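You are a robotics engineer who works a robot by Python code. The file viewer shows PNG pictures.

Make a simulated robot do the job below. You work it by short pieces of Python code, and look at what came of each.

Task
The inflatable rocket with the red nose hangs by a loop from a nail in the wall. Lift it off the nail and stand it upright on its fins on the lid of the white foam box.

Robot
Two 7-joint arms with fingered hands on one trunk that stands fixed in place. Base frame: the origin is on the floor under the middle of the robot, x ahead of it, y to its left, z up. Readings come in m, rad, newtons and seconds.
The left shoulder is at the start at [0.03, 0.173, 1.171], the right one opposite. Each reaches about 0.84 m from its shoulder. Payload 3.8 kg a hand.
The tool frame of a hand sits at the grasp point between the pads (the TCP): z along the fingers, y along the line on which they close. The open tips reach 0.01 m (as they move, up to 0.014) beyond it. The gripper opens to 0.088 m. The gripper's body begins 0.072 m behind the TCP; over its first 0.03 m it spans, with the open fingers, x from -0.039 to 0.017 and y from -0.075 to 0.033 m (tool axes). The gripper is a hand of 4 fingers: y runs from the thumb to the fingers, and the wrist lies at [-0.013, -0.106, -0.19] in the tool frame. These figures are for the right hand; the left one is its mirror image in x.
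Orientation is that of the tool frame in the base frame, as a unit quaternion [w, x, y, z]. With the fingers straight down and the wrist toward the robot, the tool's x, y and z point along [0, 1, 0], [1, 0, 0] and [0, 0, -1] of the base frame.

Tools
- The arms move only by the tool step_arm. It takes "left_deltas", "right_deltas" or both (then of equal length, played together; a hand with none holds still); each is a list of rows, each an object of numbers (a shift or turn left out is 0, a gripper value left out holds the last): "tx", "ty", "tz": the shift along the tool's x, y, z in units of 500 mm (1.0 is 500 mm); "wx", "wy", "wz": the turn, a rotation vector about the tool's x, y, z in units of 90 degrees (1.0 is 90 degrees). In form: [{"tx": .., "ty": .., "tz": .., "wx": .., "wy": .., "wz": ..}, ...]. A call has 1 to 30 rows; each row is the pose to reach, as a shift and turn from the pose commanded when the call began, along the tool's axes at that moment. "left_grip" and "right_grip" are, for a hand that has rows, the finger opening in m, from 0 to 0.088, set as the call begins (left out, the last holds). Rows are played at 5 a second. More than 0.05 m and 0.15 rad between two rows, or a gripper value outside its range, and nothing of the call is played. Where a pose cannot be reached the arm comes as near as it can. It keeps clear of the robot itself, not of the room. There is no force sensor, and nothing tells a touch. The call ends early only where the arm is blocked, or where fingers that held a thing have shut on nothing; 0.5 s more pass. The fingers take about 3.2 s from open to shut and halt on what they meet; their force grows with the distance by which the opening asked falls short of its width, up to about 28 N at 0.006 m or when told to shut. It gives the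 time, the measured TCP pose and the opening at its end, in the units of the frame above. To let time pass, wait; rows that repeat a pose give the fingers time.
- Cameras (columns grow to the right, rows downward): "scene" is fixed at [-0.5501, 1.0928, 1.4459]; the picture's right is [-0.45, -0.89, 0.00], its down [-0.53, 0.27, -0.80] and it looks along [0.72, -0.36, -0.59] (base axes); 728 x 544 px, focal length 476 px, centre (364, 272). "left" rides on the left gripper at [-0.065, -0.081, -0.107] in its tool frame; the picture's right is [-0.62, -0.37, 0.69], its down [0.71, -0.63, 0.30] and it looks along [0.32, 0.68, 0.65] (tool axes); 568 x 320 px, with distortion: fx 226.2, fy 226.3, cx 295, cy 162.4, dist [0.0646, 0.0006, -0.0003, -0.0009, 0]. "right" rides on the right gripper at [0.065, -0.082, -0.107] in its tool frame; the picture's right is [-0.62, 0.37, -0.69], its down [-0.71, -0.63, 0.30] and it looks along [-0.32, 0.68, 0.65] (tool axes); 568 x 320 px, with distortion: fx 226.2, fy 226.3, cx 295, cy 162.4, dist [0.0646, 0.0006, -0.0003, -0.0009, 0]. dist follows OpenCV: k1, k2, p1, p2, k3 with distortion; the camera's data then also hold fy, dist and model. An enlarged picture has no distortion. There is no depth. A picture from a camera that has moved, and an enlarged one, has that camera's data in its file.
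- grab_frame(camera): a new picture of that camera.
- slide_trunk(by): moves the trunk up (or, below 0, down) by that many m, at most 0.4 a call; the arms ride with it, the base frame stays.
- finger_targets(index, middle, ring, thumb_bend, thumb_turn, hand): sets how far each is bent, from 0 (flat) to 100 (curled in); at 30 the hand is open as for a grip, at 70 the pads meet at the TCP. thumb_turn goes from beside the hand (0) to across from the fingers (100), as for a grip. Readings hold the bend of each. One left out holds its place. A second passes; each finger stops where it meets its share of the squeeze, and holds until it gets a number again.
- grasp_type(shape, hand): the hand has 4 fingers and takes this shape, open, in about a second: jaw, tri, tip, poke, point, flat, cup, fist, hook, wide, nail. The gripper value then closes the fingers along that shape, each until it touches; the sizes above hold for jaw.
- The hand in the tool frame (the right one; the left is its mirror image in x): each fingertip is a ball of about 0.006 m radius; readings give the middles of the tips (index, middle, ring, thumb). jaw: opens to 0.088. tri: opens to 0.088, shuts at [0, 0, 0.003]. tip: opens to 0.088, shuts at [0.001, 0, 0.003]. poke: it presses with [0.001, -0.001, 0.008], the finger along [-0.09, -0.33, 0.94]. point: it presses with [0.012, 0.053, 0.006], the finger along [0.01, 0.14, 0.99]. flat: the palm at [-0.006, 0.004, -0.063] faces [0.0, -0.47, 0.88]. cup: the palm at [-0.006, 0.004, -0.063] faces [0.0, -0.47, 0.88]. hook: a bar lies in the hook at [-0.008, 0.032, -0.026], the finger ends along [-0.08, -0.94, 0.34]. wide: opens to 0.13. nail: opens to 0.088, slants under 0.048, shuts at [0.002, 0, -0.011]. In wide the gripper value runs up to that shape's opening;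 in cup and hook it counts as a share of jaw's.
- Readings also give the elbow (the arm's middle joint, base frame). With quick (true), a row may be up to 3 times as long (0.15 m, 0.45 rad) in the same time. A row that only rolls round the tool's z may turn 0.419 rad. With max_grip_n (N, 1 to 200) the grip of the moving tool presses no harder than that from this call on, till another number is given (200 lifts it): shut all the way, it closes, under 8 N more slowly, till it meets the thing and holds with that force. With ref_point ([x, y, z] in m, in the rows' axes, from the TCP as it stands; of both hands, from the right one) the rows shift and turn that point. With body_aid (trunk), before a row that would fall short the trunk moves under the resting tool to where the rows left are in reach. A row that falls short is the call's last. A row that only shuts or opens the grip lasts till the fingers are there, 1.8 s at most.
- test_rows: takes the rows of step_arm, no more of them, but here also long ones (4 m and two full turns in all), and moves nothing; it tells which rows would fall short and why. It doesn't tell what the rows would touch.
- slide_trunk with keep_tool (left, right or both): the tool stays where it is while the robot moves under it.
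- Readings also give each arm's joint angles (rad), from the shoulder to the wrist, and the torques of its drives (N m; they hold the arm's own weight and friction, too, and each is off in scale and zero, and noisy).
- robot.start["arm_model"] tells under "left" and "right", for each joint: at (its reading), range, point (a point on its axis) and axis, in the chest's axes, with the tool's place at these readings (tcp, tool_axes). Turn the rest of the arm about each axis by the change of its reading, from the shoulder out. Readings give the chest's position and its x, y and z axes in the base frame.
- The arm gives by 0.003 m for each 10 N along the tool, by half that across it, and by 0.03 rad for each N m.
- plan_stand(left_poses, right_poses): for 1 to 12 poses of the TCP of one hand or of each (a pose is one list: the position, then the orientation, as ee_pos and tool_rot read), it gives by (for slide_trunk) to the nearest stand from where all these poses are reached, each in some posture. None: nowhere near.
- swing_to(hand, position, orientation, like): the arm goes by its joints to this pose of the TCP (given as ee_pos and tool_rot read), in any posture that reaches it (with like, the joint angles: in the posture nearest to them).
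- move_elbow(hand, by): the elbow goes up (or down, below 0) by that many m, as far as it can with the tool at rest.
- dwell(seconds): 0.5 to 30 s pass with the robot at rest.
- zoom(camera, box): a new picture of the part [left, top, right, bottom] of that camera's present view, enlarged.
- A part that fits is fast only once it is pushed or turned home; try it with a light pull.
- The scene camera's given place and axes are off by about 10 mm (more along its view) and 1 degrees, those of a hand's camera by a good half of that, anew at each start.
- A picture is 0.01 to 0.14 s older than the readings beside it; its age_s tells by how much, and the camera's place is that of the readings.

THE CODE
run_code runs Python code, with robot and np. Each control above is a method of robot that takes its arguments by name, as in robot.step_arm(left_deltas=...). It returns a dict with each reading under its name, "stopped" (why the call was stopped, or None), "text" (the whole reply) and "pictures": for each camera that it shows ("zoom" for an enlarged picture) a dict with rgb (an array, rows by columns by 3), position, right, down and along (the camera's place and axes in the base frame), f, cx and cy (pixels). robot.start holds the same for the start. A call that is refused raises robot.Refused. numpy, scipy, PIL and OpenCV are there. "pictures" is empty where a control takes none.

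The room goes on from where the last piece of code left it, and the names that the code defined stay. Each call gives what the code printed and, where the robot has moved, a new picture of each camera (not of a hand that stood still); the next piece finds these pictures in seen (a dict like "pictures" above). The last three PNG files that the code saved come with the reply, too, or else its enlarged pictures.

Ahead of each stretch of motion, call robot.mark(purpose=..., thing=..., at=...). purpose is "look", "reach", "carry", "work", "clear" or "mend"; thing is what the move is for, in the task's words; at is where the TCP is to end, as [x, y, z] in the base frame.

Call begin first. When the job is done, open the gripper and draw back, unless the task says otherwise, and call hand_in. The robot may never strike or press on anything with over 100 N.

Request:
begin()

```text
The code runs in /workdir/runs/start0.
clock: 0.0
left_ee_pos: [0.3118, 0.3846, 1.0019]
left_tool_rot: [-0.001, 0.707, 0.707, 0.0]
left_gripper_width: 0.0874
left_shape: jaw
left_bend: [30.0, 30.0, 30.0, 30.0, 97.0]
left_fingertips: [[-0.0049, 0.0493, 0.0029], [0.0096, 0.05, 0.0027], [0.0226, 0.0504, 0.0005], [0.0001, -0.0496, 0.0008]]
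left_joint angles: [0.925, 0.094, 0.073, 2.424, -1.386, -0.276, 0.501]
left_joint torques: [-0.6, -9.42, 1.47, -2.72, 0.07, -0.45, -0.05]
left_elbow: [0.0723, 0.3318, 1.4517]
right_ee_pos: [0.5054, 0.033, 0.9465]
right_tool_rot: [0.0, 0.708, 0.707, 0.0]
right_gripper_width: 0.0878
right_shape: jaw
right_bend: [30.0, 30.0, 30.0, 30.0, 97.0]
right_fingertips: [[0.0058, 0.0496, 0.0022], [-0.0087, 0.0497, 0.003], [-0.0229, 0.0499, -0.0004], [-0.0005, -0.0504, 0.0013]]
right_joint angles: [-0.955, 1.056, -0.661, 1.904, 0.826, -0.101, -0.26]
right_joint torques: [-3.93, -11.69, -2.16, -2.96, -0.01, -0.37, 0.02]
right_elbow: [0.2202, -0.0066, 1.3769]
trunk travel left (down, up): [-0.178, 0.412]
chest position: [-0.0001, -0.0009, 1.1702]
chest axes: [[1.0, 0.0002, -0.0002], [-0.0002, 1.0, -0.0002], [0.0002, 0.0002, 1.0]]
at 0 s; pictures: scene, right, left
```

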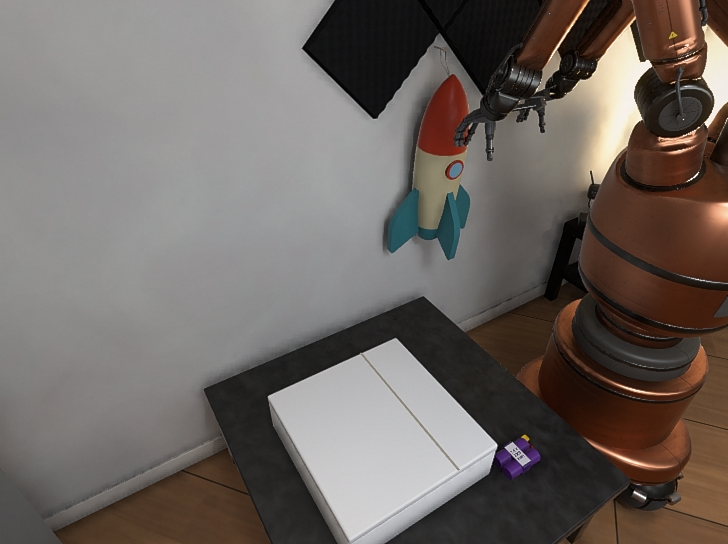

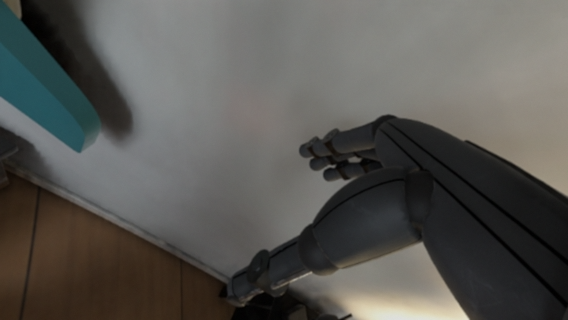

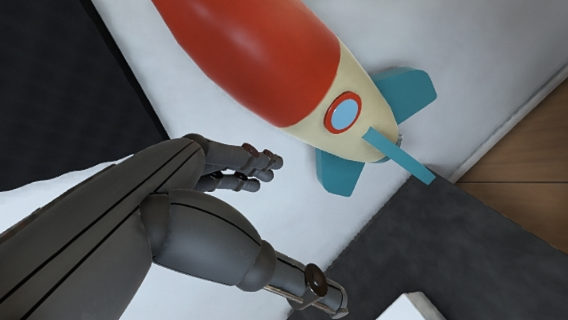

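```python
from PIL import Image
import cv2, json
S=robot.start
print(S.keys())
for k,p in S['pictures'].items():
    print(k,{a:(b if a!='rgb' else b.shape) for a,b in p.items()})
print(json.dumps(S['arm_model'],default=lambda x:np.array(x).tolist()))
z1=robot.zoom(camera='scene',box=[360,20,540,280])
z2=robot.zoom(camera='scene',box=[410,25,490,105])
z3=robot.zoom(camera='scene',box=[250,310,560,544])
for z in (z1,z2,z3):
    print({a:(b if a!='rgb' else b.shape) for a,b in z['pictures']['zoom'].items()})
```

```text
dict_keys(['stopped', 'text', 'clock', 'left_ee_pos', 'left_tool_rot', 'left_gripper_width', 'left_shape', 'left_bend', 'left_fingertips', 'left_joint angles', 'left_joint torques', 'left_elbow', 'right_ee_pos', 'right_tool_rot', 'right_gripper_width', 'right_shape', 'right_bend', 'right_fingertips', 'right_joint angles', 'right_joint torques', 'right_elbow', 'trunk travel left (down, up)', 'chest position', 'chest axes', 'pictures', 'arm_model'])
scene {'position': array([-0.5501,  1.0928,  1.4459]), 'right': array([-0.4523, -0.8918,  0.    ]), 'down': array([-0.5297,  0.2687, -0.8045]), 'along': array([ 0.7175, -0.3639, -0.5939]), 'f': 475.7, 'cx': 364.0, 'cy': 272.0, 'age_s': 0.037, 'rgb': (544, 728, 3)}
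right {'position': array([0.4244, 0.0995, 1.0541]), 'right': array([ 0.3694, -0.6198,  0.6924]), 'down': array([-0.6305, -0.7145, -0.3032]), 'along': array([ 0.6827, -0.3246, -0.6546]), 'f': 226.2, 'cx': 295.0, 'cy': 162.4, 'fy': 226.3, 'dist': array([ 0.0646,  0.0006, -0.0003, -0.0009,  0.    ]), 'model': 'radial', 'age_s': 0.039, 'rgb': (320, 568, 3)}
left {'position': array([0.2315, 0.3203, 1.1092]), 'right': array([-0.3681, -0.6191, -0.6938]), 'down': array([-0.6297,  0.7149, -0.3038]), 'along': array([ 0.684 ,  0.3251, -0.653 ]), 'f': 226.2, 'cx': 295.0, 'cy': 162.4, 'fy': 226.3, 'dist': array([ 0.0646,  0.0006, -0.0003, -0.0009,  0.    ]), 'model': 'radial', 'age_s': 0.039, 'rgb': (320, 568, 3)}
{"left": {"at": [0.9252, 0.09495, 0.0733, 2.42356, -1.38579, -0.27559, 0.50161], "range": [[-2.25147, 2.25147], [-1.46608, 2.05949], [-2.56563, 2.56563], [0.03491, 2.56563], [-2.86234, 2.86234], [-2.00713, 2.00713], [-3.00197, 3.00197]], "point": [[0.0298, 0.1191, -0.1483], [0.0297, 0.1733, 0.0003], [0.0352, 0.2131, 0.0882], [0.0714, 0.33, 0.2812], [0.1272, 0.3701, 0.2063], [0.2059, 0.3966, 0.0218], [0.248, 0.3966, -0.0341]], "axis": [[-0.0002, 0.3428, 0.9394], [-0.7987, 0.5652, -0.2064], [-0.0569, -0.4124, -0.9092], [-0.7528, 0.616, -0.2323], [-0.3887, -0.1311, 0.912], [0.3838, 0.8769, 0.2896], [-0.6019, -0.0003, 0.7986]], "slides": [false, false, false, false, false, false, false], "tcp": [0.3118, 0.3841, -0.168], "tool_axes": [[-0.0002, 1.0, 0.0002], [1.0, 0.0002, 0.0001], [0.0001, 0.0002, -1.0]]}, "right": {"at": [-0.9547, 1.0561, -0.66078, 1.90468, 0.82589, -0.10123, -0.26075], "range": [[-2.25147, 2.25147], [-1.46608, 2.05949], [-2.56563, 2.56563], [0.03491, 2.56563], [-2.86234, 2.86234], [-2.00713, 2.00713], [-3.00197, 3.00197]], "point": [[0.0298, -0.1194, -0.1483],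 [0.0297, -0.1736, 0.0002], [0.0784, -0.1254, 0.0685], [0.2176, -0.0058, 0.2046], [0.2925, 0.0157, 0.1393], [0.3979, 0.021, -0.0333], [0.4401, 0.021, -0.0892]], "axis": [[0.0002, 0.343, -0.9393], [-0.8162, 0.5428, 0.198], [0.5028, 0.4984, 0.7062], [-0.4697, 0.8434, -0.2609], [0.5209, 0.0262, -0.8532], [0.2056, 0.9663, 0.1551], [0.602, 0.0001, -0.7985]], "slides": [false, false, false, false, false, false, false], "tcp": [0.5039, 0.0336, -0.2231], "tool_axes": [[-0.0003, 1.0, 0.0], [1.0, 0.0003, 0.0002], [0.0002, 0.0, -1.0]]}}
{'position': array([-0.5501,  1.0928,  1.4459]), 'right': array([-0.4523, -0.8918,  0.    ]), 'down': array([-0.5297,  0.2687, -0.8045]), 'along': array([ 0.7175, -0.3639, -0.5939]), 'f': 995.3, 'cx': 184.1, 'cy': 527.3, 'age_s': 0.037, 'rgb': (544, 728, 3)}
{'position': array([-0.5501,  1.0928,  1.4459]), 'right': array([-0.4523, -0.8918,  0.    ]), 'down': array([-0.5297,  0.2687, -0.8045]), 'along': array([ 0.7175, -0.3639, -0.5939]), 'f': 3234.6, 'cx': -220.8, 'cy': 1679.6, 'age_s': 0.037, 'rgb': (544, 728, 3)}
{'position': array([-0.5501,  1.0928,  1.4459]), 'right': array([-0.4523, -0.8918,  0.    ]), 'down': array([-0.5297,  0.2687, -0.8045]), 'along': array([ 0.7175, -0.3639, -0.5939]), 'f': 1105.9, 'cx': 268.7, 'cy': -88.3, 'age_s': 0.037, 'rgb': (544, 728, 3)}
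at 0 s; pictures: 002_zoom.png, 003_zoom.png, 004_zoom.png
```

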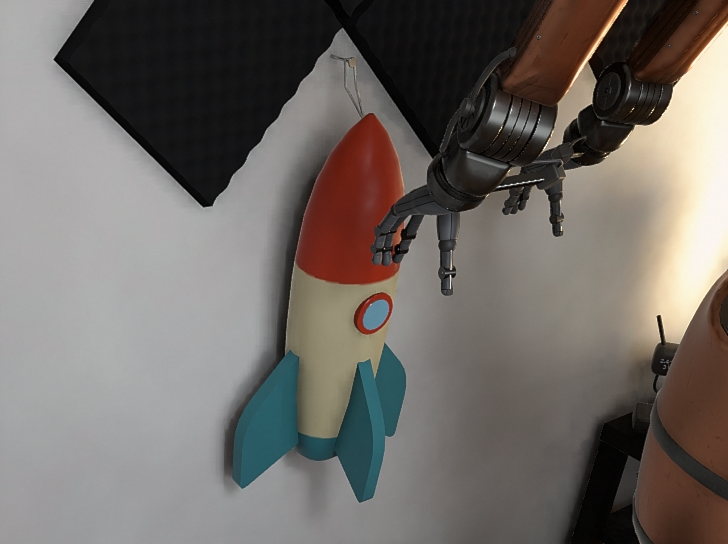

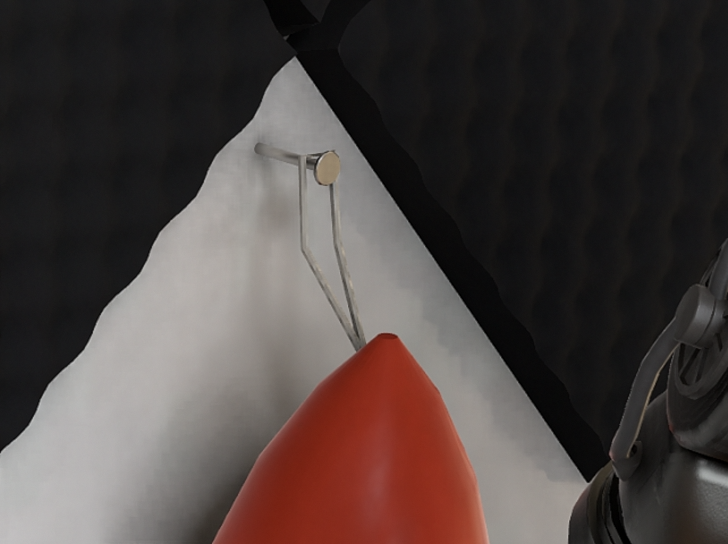

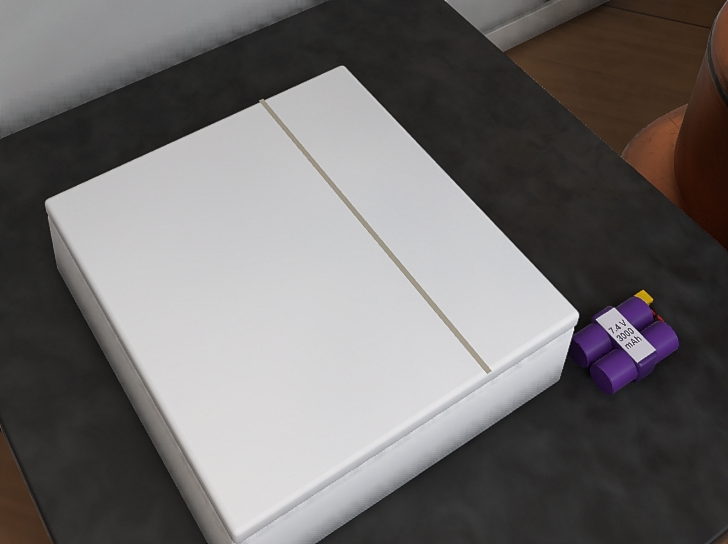

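```python
zl=robot.zoom(camera='left',box=[270,30,470,230])
zl2=robot.zoom(camera='left',box=[330,160,568,320])
zr=robot.zoom(camera='right',box=[0,0,240,220])
for z in (zl,zl2,zr):
    print({a:(b if a!='rgb' else b.shape) for a,b in z['pictures']['zoom'].items()})
```

```text
{'position': array([0.2315, 0.3203, 1.1092]), 'right': array([-0.3681, -0.6191, -0.6938]), 'down': array([-0.6297,  0.7149, -0.3038]), 'along': array([ 0.684 ,  0.3251, -0.653 ]), 'f': 367.1, 'cx': 166.9, 'cy': 209.9, 'age_s': 0.039, 'rgb': (319, 568, 3)}
{'position': array([0.2315, 0.3203, 1.1092]), 'right': array([-0.3681, -0.6191, -0.6938]), 'down': array([-0.6297,  0.7149, -0.3038]), 'along': array([ 0.684 ,  0.3251, -0.653 ]), 'f': 464.7, 'cx': -10.8, 'cy': 4.8, 'age_s': 0.039, 'rgb': (319, 568, 3)}
{'position': array([0.4244, 0.0995, 1.0541]), 'right': array([ 0.3694, -0.6198,  0.6924]), 'down': array([-0.6305, -0.7145, -0.3032]), 'along': array([ 0.6827, -0.3246, -0.6546]), 'f': 337.5, 'cx': 420.2, 'cy': 233.8, 'age_s': 0.039, 'rgb': (319, 568, 3)}
at 0 s; pictures: 005_zoom.png, 006_zoom.png, 007_zoom.png
```

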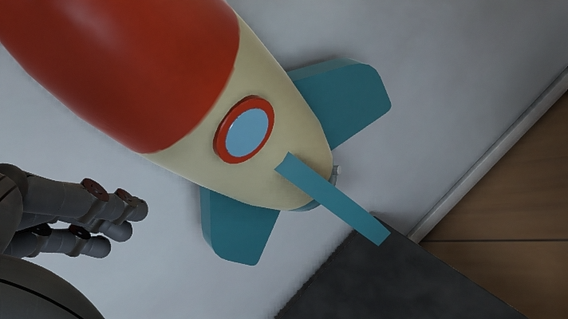

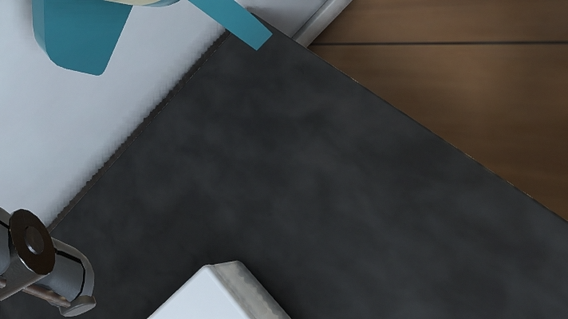

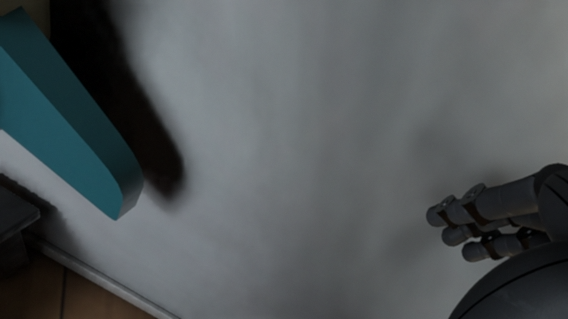

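```python
def P(z): return z['pictures']['zoom']
def ray(p,u,v):
    if 'dist' in p and p.get('dist') is not None:
        K=np.array([[p['f'],0,p['cx']],[0,p['fy'],p['cy']],[0,0,1]])
        x,y=cv2.undistortPoints(np.array([[[u,v]]],float),K,np.array(p['dist']))[0,0]
    else:
        x=(u-p['cx'])/p['f'];y=(v-p['cy'])/p['f']
    d=np.array(p['along'])+x*np.array(p['right'])+y*np.array(p['down'])
    return np.array(p['position']),d/np.linalg.norm(d)
def proj(p,X):
    X=np.array(X,float)-p['position']
    c=np.array([X@p['right'],X@p['down'],X@p['along']])
    if 'dist' in p and p.get('dist') is not None:
        K=np.array([[p['f'],0,p['cx']],[0,p['fy'],p['cy']],[0,0,1]])
        return cv2.projectPoints(c.reshape(1,1,3),np.zeros(3),np.zeros(3),K,np.array(p['dist']))[0][0,0]
    return np.array([p['cx']+p['f']*c[0]/c[2],p['cy']+p['f']*c[1]/c[2]])
def tri(*rs):
    A=np.zeros((3,3));b=np.zeros(3)
    for o,d in rs:
        M=np.eye(3)-np.outer(d,d);A+=M;b+=M@o
    X=np.linalg.solve(A,b)
    return X,[round(float(np.linalg.norm(np.cross(X-o,d))),4) for o,d in rs]
def plane(r,ax,val):
    o,d=r;return o+d*(val-o[ax])/d[ax]
np.set_printoptions(precision=4,suppress=True)
sc=S['pictures']['scene'];lc=S['pictures']['left'];rc=S['pictures']['right']
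print('window',tri(ray(P(z1),376,315),ray(P(zl),247,132)))
print('front fin tip',tri(ray(P(z1),366,501),ray(P(zl),384,239)))
print('front fin top',tri(ray(P(z1),364,362),ray(P(zl),282,161)))
print('left fin tip',tri(ray(P(z1),242,488),ray(P(zl),254,265)))
print('right fin tip',tri(ray(P(z1),394,436),ray(P(zl),391,108),ray(P(zr),116,220)))
print('box corner',tri(ray(P(z3),343,66),ray(P(zl2),207,265)))
print('table corner',tri(ray(sc,423,296),ray(P(zl2),245,8)))
print('left tips',[ (proj(P(z1),np.array(S['left_ee_pos'])+np.array([t[1],t[0],-t[2]]))) for t in S['left_fingertips']])
print('right tips',[ (proj(P(z1),np.array(S['right_ee_pos'])+np.array([t[1],t[0],-t[2]]))) for t in S['right_fingertips']])
for uv in [(56,530),(222,449),(470,330),(544,294)]:
    print('floor',plane(ray(sc,*uv),2,0))
```

```text
window (array([0.421 , 0.3269, 0.9051]), [0.0105, 0.0105])
front fin tip (array([0.4102, 0.3192, 0.6116]), [0.0138, 0.0138])
front fin top (array([0.4375, 0.327 , 0.8298]), [0.0118, 0.0118])
left fin tip (array([0.5005, 0.4728, 0.6282]), [0.0105, 0.0105])
right fin tip (array([0.5404, 0.185 , 0.618 ]), [0.0232, 0.012, 0.0135])
box corner (array([0.3135, 0.5587, 0.4626]), [0.0095, 0.0095])
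table corner (array([0.5647, 0.3026, 0.3505]), [0.0175, 0.0175])
left tips [array([373.084, 261.53 ]), array([362.6387, 263.275 ]), array([353.4848, 263.263 ]), array([422.0346, 290.6089])]
right tips [array([481.2132, 213.3615]), array([488.709 , 212.3739]), array([496.4687, 208.6065]), array([532.0581, 233.5431])]
floor [0.4647 1.597  0.    ]
floor [0.5108 1.0965 0.    ]
floor [ 0.6036 -0.0143  0.    ]
floor [ 0.6455 -0.4856  0.    ]
at 0 s; pictures: none, as the robot has not moved
```

```python
def zoomc(cam,cx,cy,w):
    asp=544/728 if cam=='scene' else 320/568
    return P(robot.zoom(camera=cam,box=[cx-w/2,cy-w*asp/2,cx+w/2,cy+w*asp/2]))
def save(p,name,pts=(),scale=1,gain=1.0,grid=False):
    im=np.clip(255*(p['rgb']/255.)**(1/gain),0,255).astype(np.uint8)
    im=cv2.resize(im,None,fx=scale,fy=scale,interpolation=cv2.INTER_CUBIC).copy()
    for uv in pts:
        cv2.circle(im,(int(round(uv[0]*scale)),int(round(uv[1]*scale))),2,(0,255,0),-1)
    Image.fromarray(im).save(name)
a1=zoomc('scene',502,130,121)
a2=zoomc('scene',430,215,140)
a3=zoomc('left',295,230,200)
save(a1,'a1.png',gain=1.5);save(a2,'a2.png',gain=1.3);save(a3,'a3.png',gain=1.5,scale=2)
```

```text
at 0 s; pictures: a1.png, a2.png, a3.png
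```

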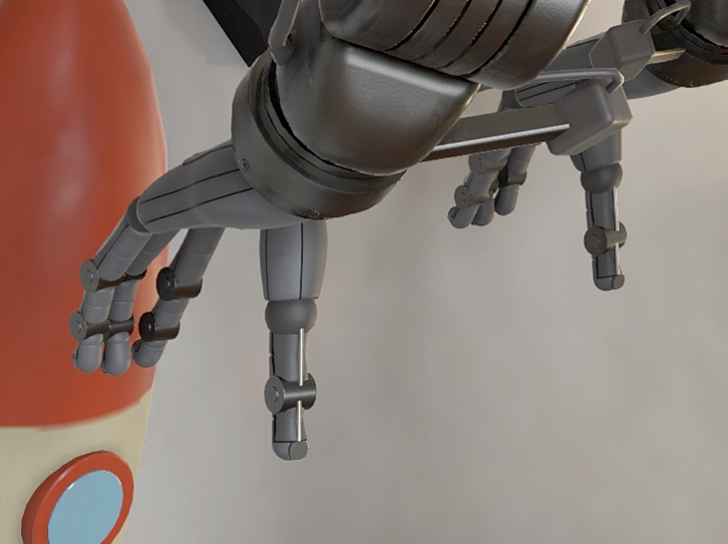

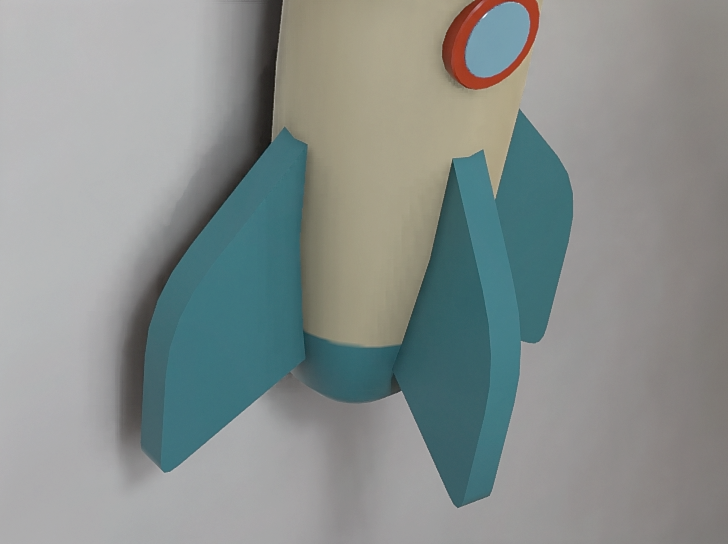

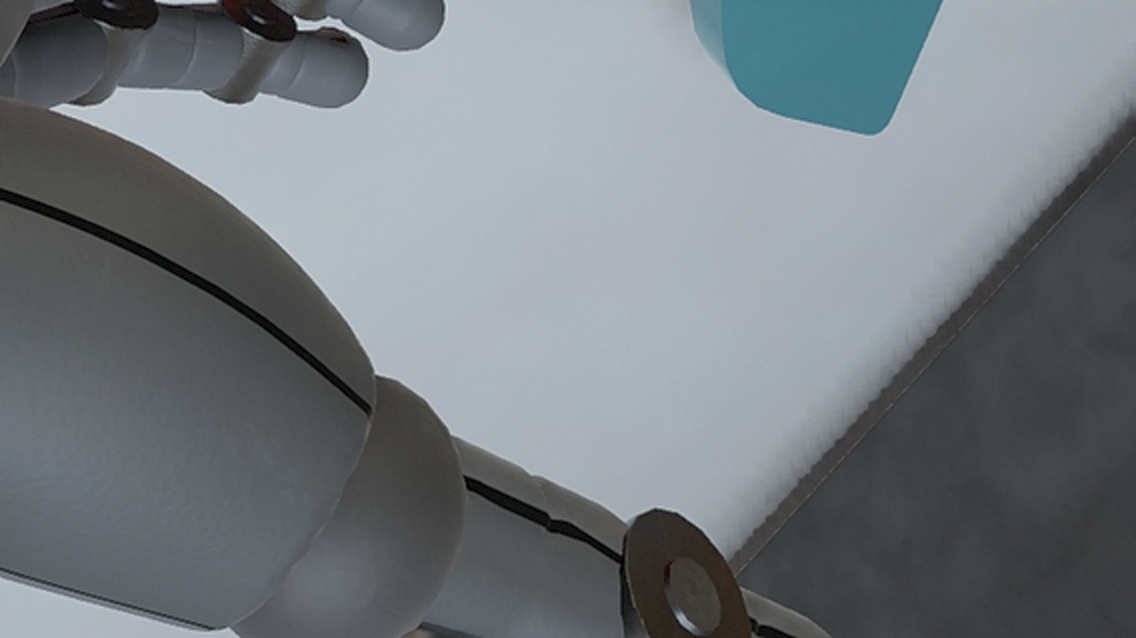

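```python
a4=zoomc('left',340,130,260)
a5=zoomc('left',385,250,245)
a6=zoomc('right',290,215,340)
save(a4,'a4.png',gain=1.5,scale=2);save(a5,'a5.png',gain=1.5,scale=2);save(a6,'a6.png',gain=1.5,scale=2)
```

```text
at 0 s; pictures: a4.png, a5.png, a6.png
```

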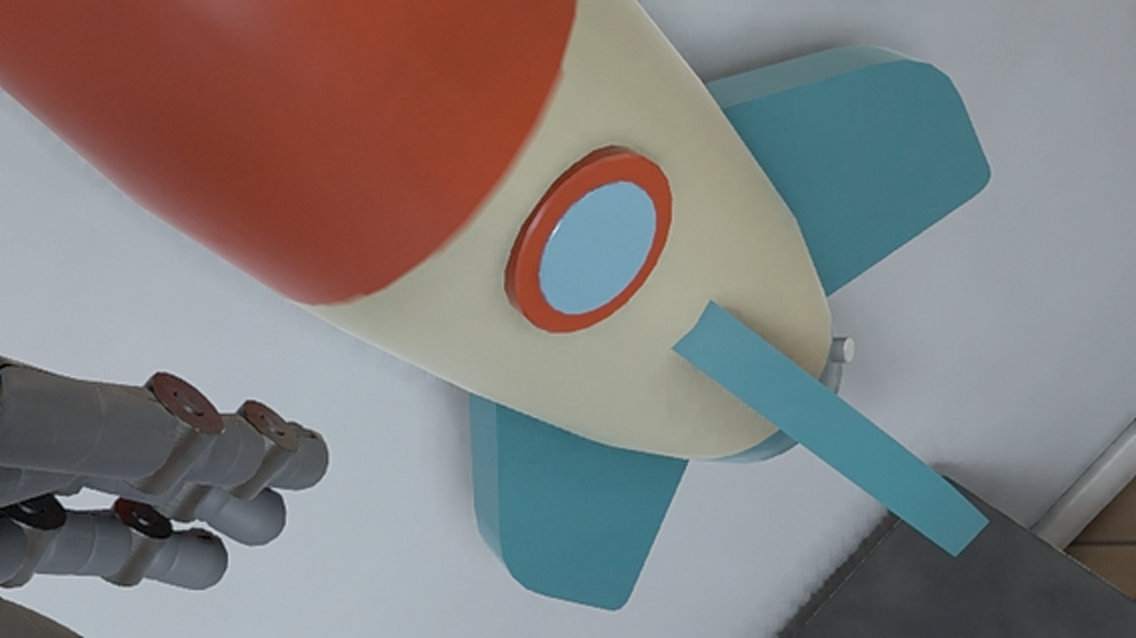

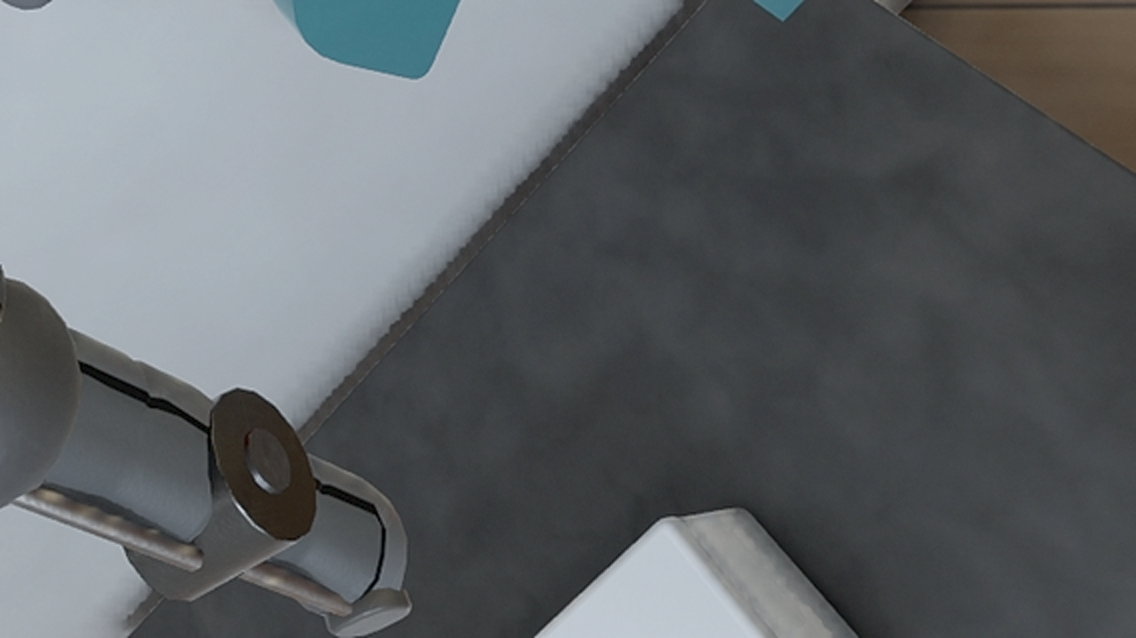

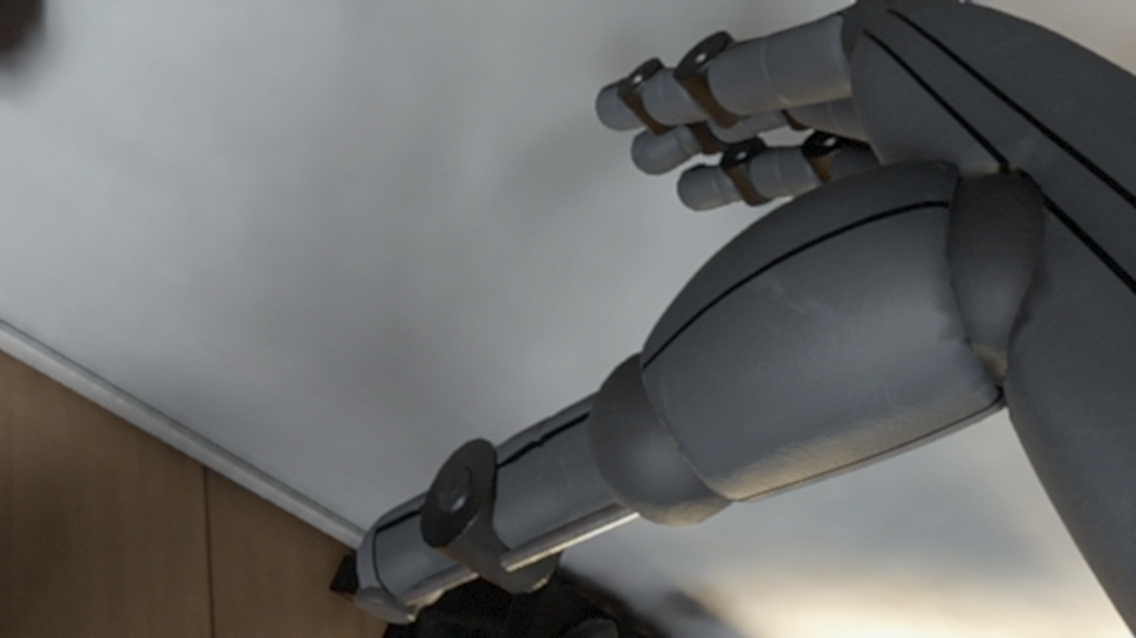

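```python
from scipy.spatial.transform import Rotation as Rot, Slerp
from scipy.optimize import least_squares
def q2R(q): return Rot.from_quat([q[1],q[2],q[3],q[0]]).as_matrix()
def R2q(R):
    q=Rot.from_matrix(R).as_quat();return [float(q[3]),float(q[0]),float(q[1]),float(q[2])]
def tips(r,h): return np.array(r[h+'_ee_pos'])+np.array(r[h+'_fingertips'])@q2R(r[h+'_tool_rot']).T
CAL={k:np.zeros(6) for k in('scene','left','right')}
def cor(p,cam,c=None):
    c=CAL[cam] if c is None else c
    R=np.array([p['right'],p['down'],p['along']]).T
    R2=R@Rot.from_rotvec(c[3:]).as_matrix()
    q=dict(p);q['position']=np.array(p['position'])+R@c[:3];q['right'],q['down'],q['along']=R2.T
    return q
tl=tips(S,'left');tr=tips(S,'right')
known=[]
for X,uv in zip(tl,[(146,354),(116,361),(87,360),(287,446)]): known.append(('scene',a1,uv,X,0.0015))
for X,uv in zip(tr,[(459,217),(482,215),(504,205),(607,280)]): known.append(('scene',a1,uv,X,0.0015))
for X,uv in zip(tl[:3],[(149,230),(128,258),(99,280)]): known.append(('left',a4,uv,X,0.001))
known.append(('left',a5,(179,281),tl[3],0.002))
for X,uv in zip(tr,[(310,53),(327.5,76),(350,94),(199,282)]): known.append(('right',a6,uv,X,0.0015))
shared={
'win':[('scene',a2,(498,40)),('left',a4,(299,124))],
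'ffL':[('scene',a2,(452,158)),('left',a4,(336,174))],
'ffR':[('scene',a2,(483,150)),('left',a4,(355,150.5))],
'lft':[('scene',a2,(166,472)),('left',a4,(310,304))],
'rft':[('scene',a2,(539,342)),('left',a4,(494.5,89)),('right',P(zr),(116,220))],
'box':[('scene',P(z3),(343,67)),('left',a5,(334,259.5))],
'tab':[('scene',sc,(423,296)),('left',a4,(470,236.3))],
}
def bundle():
    names=list(shared)
    X0=[tri(*[ray(cor(p,c),*uv) for c,p,uv in shared[n]])[0] for n in names]
    cams=['scene','left','right']
    def res(x):
        C={c:x[6*i:6*i+6] for i,c in enumerate(cams)}
        r=[]
        r+=list(C['scene']/np.array([.008,.008,.014,.015,.015,.015]))
        for c in cams[1:]: r+=list(C[c]/np.array([.004,.004,.007,.008,.008,.008]))
        for c,p,uv,X,s in known:
            o,d=ray(cor(p,c,C[c]),*uv);r+=list(np.cross(X-o,d)/s)
        for i,n in enumerate(names):
            X=x[18+3*i:21+3*i]
            for c,p,uv in shared[n]:
                o,d=ray(cor(p,c,C[c]),*uv);r+=list(np.cross(X-o,d)/0.0015)
        return np.array(r)
    s=least_squares(res,np.concatenate([np.concatenate([CAL[c] for c in cams])]+X0),x_scale=0.01)
    cov=np.linalg.inv(s.jac.T@s.jac);sd=np.sqrt(np.diag(cov))
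    for i,c in enumerate(cams): CAL[c]=s.x[6*i:6*i+6];print(c,CAL[c])
    out={}
    for i,n in enumerate(names):
        out[n]=s.x[18+3*i:21+3*i]
        print(n,out[n],sd[18+3*i:21+3*i],tri(*[ray(cor(p,c),*uv) for c,p,uv in shared[n]])[1])
    print('cost',s.cost)
    return out
PT=bundle()
zb=PT['box'][2]
bc=[plane(ray(cor(P(z3),'scene'),*uv),2,zb) for uv in [(343,67),(578,314),(236,535),(46,202)]]
print(np.array(bc),np.mean(bc,0),[np.linalg.norm(bc[i]-bc[i-1]) for i in range(4)])
print('tape',[plane(ray(cor(P(z3),'scene'),*uv),2,zb) for uv in [(261,100),(489,372)]])
zt=PT['tab'][2]
print('table',[plane(ray(cor(sc,'scene'),*uv),2,zt) for uv in [(423,296),(204,389),(631,481)]])
for uv in [(56,530),(222,449),(470,330),(544,294)]:
    print('floor',plane(ray(cor(sc,'scene'),*uv),2,0))
```

```text
scene [-0.004  -0.0023  0.006  -0.0039 -0.0154 -0.0119]
left [ 0.0056 -0.0051  0.005   0.0029  0.0017  0.0073]
right [ 0.0017  0.003   0.007  -0.0048 -0.0001 -0.0063]
win [0.4582 0.3256 0.8791] [0.0029 0.0018 0.0025] [0.0005, 0.0005]
ffL [0.4699 0.3376 0.8056] [0.0029 0.0018 0.0029] [0.0001, 0.0001]
ffR [0.4711 0.3166 0.8057] [0.003  0.0019 0.003 ] [0.0005, 0.0005]
lft [0.528  0.4789 0.6003] [0.0037 0.0026 0.0045] [0.0002, 0.0002]
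rft [0.5591 0.1849 0.597 ] [0.0033 0.0026 0.0042] [0.0006, 0.0002, 0.0006]
box [0.328  0.5671 0.4431] [0.0037 0.0033 0.0056] [0.0003, 0.0003]
tab [0.5847 0.306  0.3229] [0.0053 0.0036 0.0076] [0.0003, 0.0003]
cost 7.83529511105872
[[ 0.3283  0.5672  0.4431]
 [-0.0866  0.523   0.4431]
 [-0.1306  0.9254  0.4431]
 [ 0.286   0.97    0.4431]] [0.0993 0.7464 0.4431] [np.float64(0.40506242418139393), np.float64(0.4172422091990018), np.float64(0.4047911738584159), np.float64(0.4189230069314053)]
tape [array([0.322 , 0.686 , 0.4431]), array([-0.0999,  0.6414,  0.4431])]
table [array([0.5851, 0.3061, 0.3229]), array([0.4964, 1.1184, 0.3229]), array([-0.257 ,  0.2189,  0.3229])]
floor [0.4535 1.6176 0.    ]
floor [0.5085 1.1197 0.    ]
floor [0.6208 0.0166 0.    ]
floor [ 0.6709 -0.4504  0.    ]
at 0 s; pictures: none, as the robot has not moved
```

```python
th=np.radians(6.1);n=np.array([np.cos(th),np.sin(th),0]);t=np.array([-np.sin(th),np.cos(th),0]);ez=np.array([0,0,1.])
def pl(r,p0,nn):
    o,d=r;return o+d*((p0-o)@nn)/(d@nn)
O=(PT['lft']+PT['rft'])/2;O[2]=0
def W(X): return np.array([(X-O)@n,(X-O)@t,X[2]])
for k in PT: print(k,W(PT[k]))
print('front fin, left face')
for uv in [(452,158),(487,280),(491,320),(490,380),(465,500),(458,506),(452,497),(394,371),(425,275)]:
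    print(uv,W(pl(ray(cor(a2,'scene'),*uv),PT['ffL'],t)))
print('mid-plane')
for nm,uv in [('tip',(388,336)),('head',(328,168)),('nailbase',(258,148)),('looptop',(303,157)),('loopbot',(361,348))]:
    print(nm,W(pl(ray(cor(P(z2),'scene'),*uv),PT['win'],t)))
print('wall',W(np.array([0.6208,0.0166,0])),W(np.array([0.5085,1.1197,0])))
b1=zoomc('scene',442,125,150)
save(b1,'b1.png',gain=1.3,scale=2)
save(lc,'lc.png',gain=1.3,scale=2)
b2=zoomc('scene',445,62,50)
save(b2,'b2.png',gain=1.2,scale=1)
```

```text
win [-0.0856  0.0028  0.8791]
ffL [-0.0727  0.0135  0.8056]
ffR [-0.0736 -0.0075  0.8057]
lft [0.0002 0.1478 0.6003]
rft [-0.0002 -0.1478  0.597 ]
box [-0.1893  0.2567  0.4431]
tab [ 0.0382 -0.0302  0.3229]
front fin, left face
(452, 158) [-0.0726  0.0135  0.8056]
(487, 280) [-0.1123  0.0135  0.7472]
(491, 320) [-0.1195  0.0135  0.7249]
(490, 380) [-0.125   0.0135  0.688 ]
(465, 500) [-0.1177  0.0135  0.6   ]
(458, 506) [-0.1125  0.0135  0.5926]
(452, 497) [-0.1065  0.0135  0.5955]
(394, 371) [-0.0436  0.0135  0.6507]
(425, 275) [-0.0613  0.0135  0.7255]
mid-plane
tip [-0.0346  0.0028  1.1231]
head [0.0085 0.0028 1.174 ]
nailbase [0.0503 0.0028 1.1738]
looptop [0.0234 0.0028 1.1753]
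loopbot [-0.0202  0.0028  1.1157]
wall [ 0.0433 -0.3218  0.    ] [0.0488 0.787  0.    ]
at 0 s; pictures: b1.png, lc.png, b2.png
```

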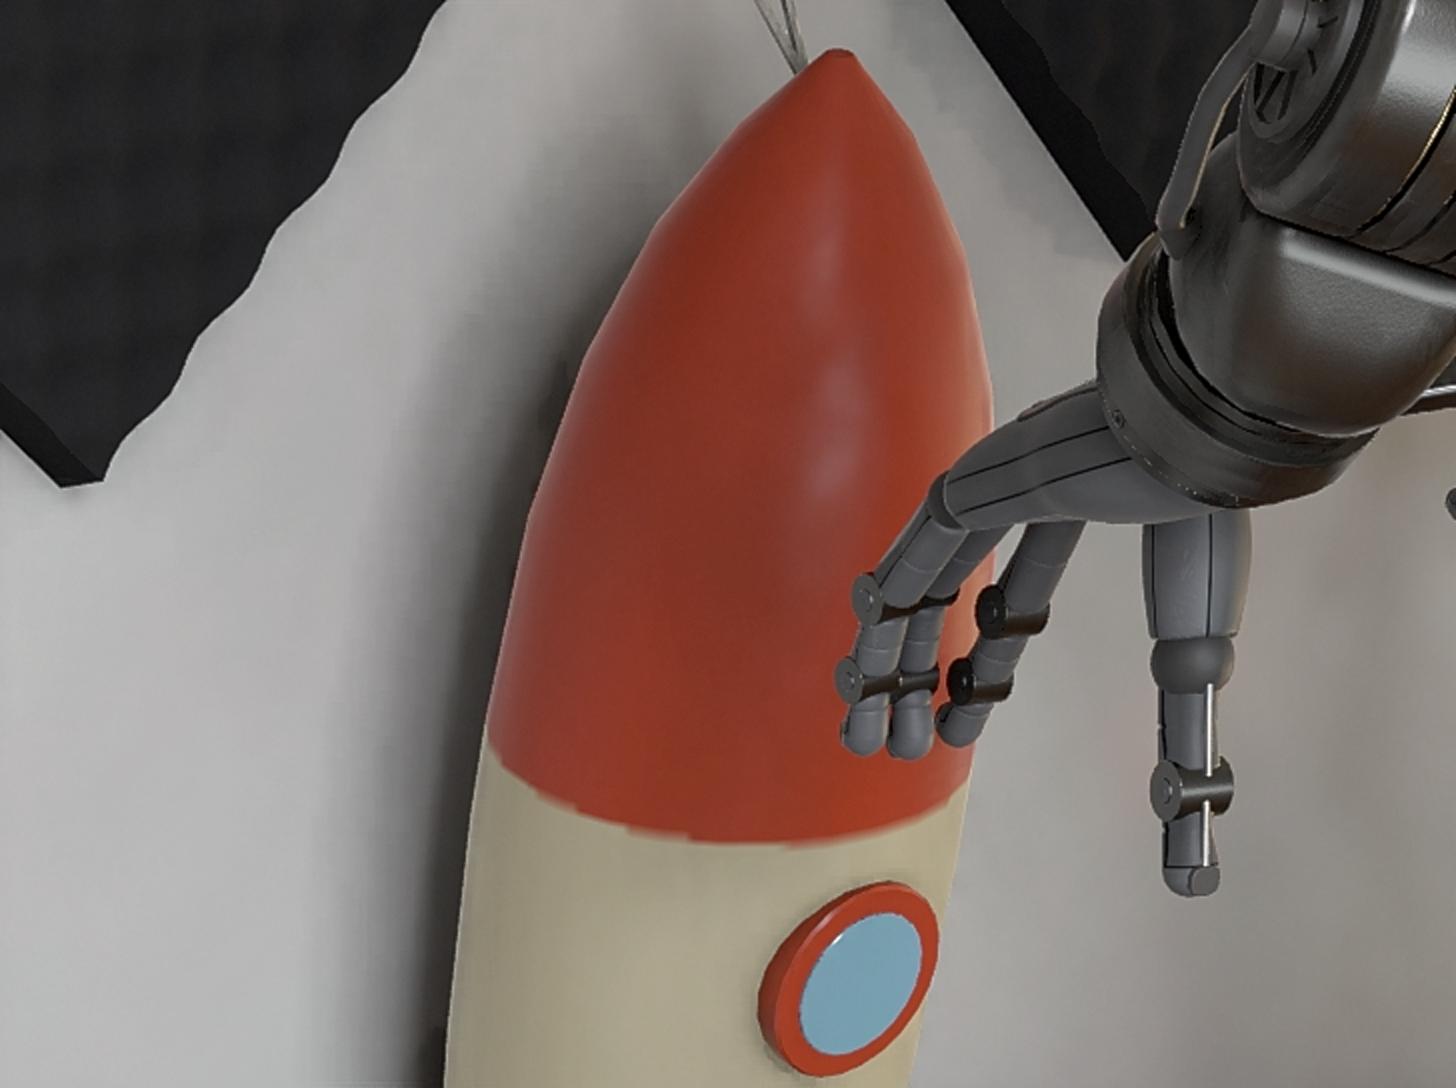

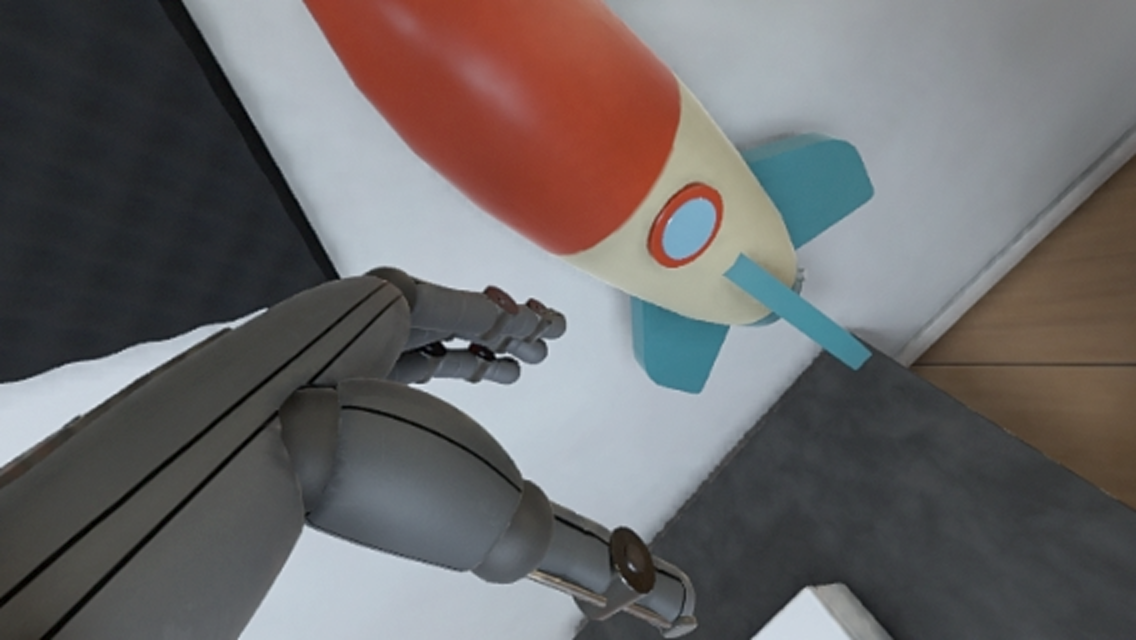

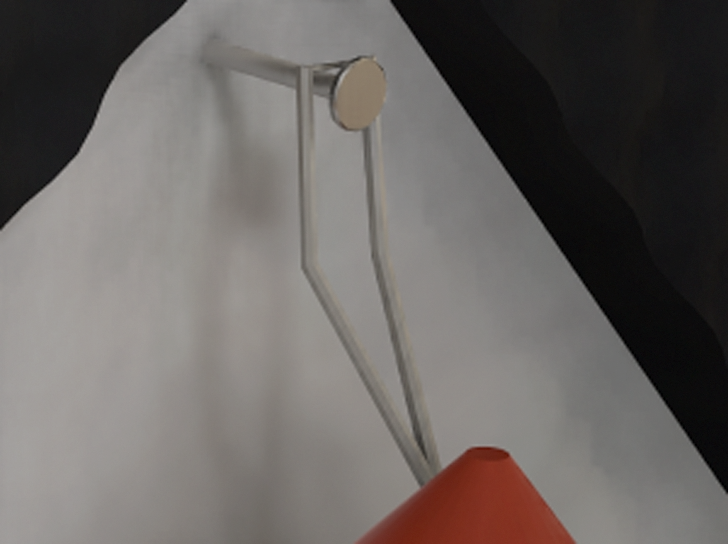

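```python
def B(w): return O+w[0]*n+w[1]*t+w[2]*ez
sil=[]
for uv in [(822,55),(742,122),(657,222),(585,358),(530,515),(490,710),(462,890),(445,1080)]: sil.append(('sL',ray(cor(b1,'scene'),uv[0]/2,uv[1]/2)))
for uv in [(853,55),(913,130),(962,245),(992,390),(970,780),(945,940),(918,1070)]: sil.append(('sR',ray(cor(b1,'scene'),uv[0]/2,uv[1]/2)))
for uv in [(304,0),(354,82),(418,154),(490,212),(560,256),(630,295),(690,319)]: sil.append(('lL',ray(cor(lc,'left'),uv[0]/2,uv[1]/2)))
for uv in [(603,0),(675,76),(738,150),(778,208),(795,250)]: sil.append(('lR',ray(cor(lc,'left'),uv[0]/2,uv[1]/2)))
ring=[ray(cor(b1,'scene'),u/2,v/2) for u,v in [(495,755),(560,803),(660,833),(760,843),(860,834),(940,805)]]+[ray(cor(a4,'left'),u/2,v/2) for u,v in [(310,303),(360,297),(430,258),(490,195),(540,120),(572,30)]]
from scipy.interpolate import PchipInterpolator
zk=np.array([0.66,0.76,0.86,0.94,1.0,1.05,1.09,1.125])
zs=np.linspace(0.66,1.125,400)
def fit(ell):
  def res(x):
    r=[]
    rr=PchipInterpolator(zk,x[5:13])(zs);e=x[4] if ell else 1
    cn=x[0]+x[1]*(zs-0.9);ct=x[2]+x[3]*(zs-0.9)
    for k,(o,d) in sil:
        ow=W(o);dw=W(o+d)-ow
        p=ow+np.outer((zs-ow[2])/dw[2],dw)
        rho=np.hypot((p[:,0]-cn)/e,p[:,1]-ct)
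        s=np.linspace(0.1,1.8,3000);p=ow+np.outer(s,dw)
        rho=np.hypot((p[:,0]-x[0]-x[1]*(p[:,2]-.9))/e,p[:,1]-x[2]-x[3]*(p[:,2]-.9))
        r.append(np.min(rho-np.interp(p[:,2],zs,rr)))
    for o,d in ring:
        p=W(pl((o,d),B([x[0],x[2],x[13]]),ez+x[1]*n+x[3]*t))
        r.append(0.5*(np.hypot((p[0]-x[0]-x[1]*(p[2]-.9))/e,p[1]-x[2]-x[3]*(p[2]-.9))-np.interp(p[2],zs,rr)))
    r.append((x[4]-1)*1e-4);r.append((x[5]-0.045)*0.05)
    return np.array(r)*1000
  s=least_squares(res,[-0.02,0,0.003,0,1,0.045,0.065,0.07,0.07,0.06,0.045,0.028,0.005,0.92],diff_step=1e-3)
  print(s.x,s.cost);print(s.fun.round(1));return s.x
x0=fit(False);x1=fit(True)
c1=zoomc('scene',460,460,60);c2=zoomc('scene',365,358,60);c3=zoomc('scene',430,240,100)
save(c1,'c1.png');save(c2,'c2.png');save(c3,'c3.png',gain=1.5,scale=2)
```

```text
[-0.0158 -0.0708  0.0021 -0.0037  1.      0.0504  0.0684  0.0721  0.0698
  0.0644  0.0518  0.0318  0.0004  0.9307] 7.614087386951026
[-0.6 -0.3  0.2 -0.3  0.   0.   0.  -0.9  0.5  1.1 -0.3 -0.4 -0.2 -0.
 -0.2 -0.9  0.4  0.3  0.  -0.1  0.7 -0.3  0.1 -0.1  0.4  0.4  0.   1.5
  1.6  0.6 -0.3 -1.1 -0.8  0.8  0.4 -0.1 -1.  -0.8 -0.6  0.   0.3]
[-0.0156 -0.0689  0.0019 -0.0049  0.9644  0.0513  0.0688  0.073   0.0705
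  0.0649  0.0526  0.0322  0.0002  0.9299] 4.677152774923563
[-0.7 -0.2  0.4 -0.   0.6  0.4  0.2 -0.6  0.6  1.  -0.4 -0.2  0.3  0.4
  0.3 -0.8  0.2  0.1 -0.2 -0.6  0.2 -0.3 -0.5 -0.8 -0.3  0.4  0.   1.
  0.8  0.1 -0.4 -0.7 -0.4  0.6  0.6  0.4 -0.4 -0.3 -0.4 -0.   0.3]
at 0 s; pictures: c1.png, c2.png, c3.png
```

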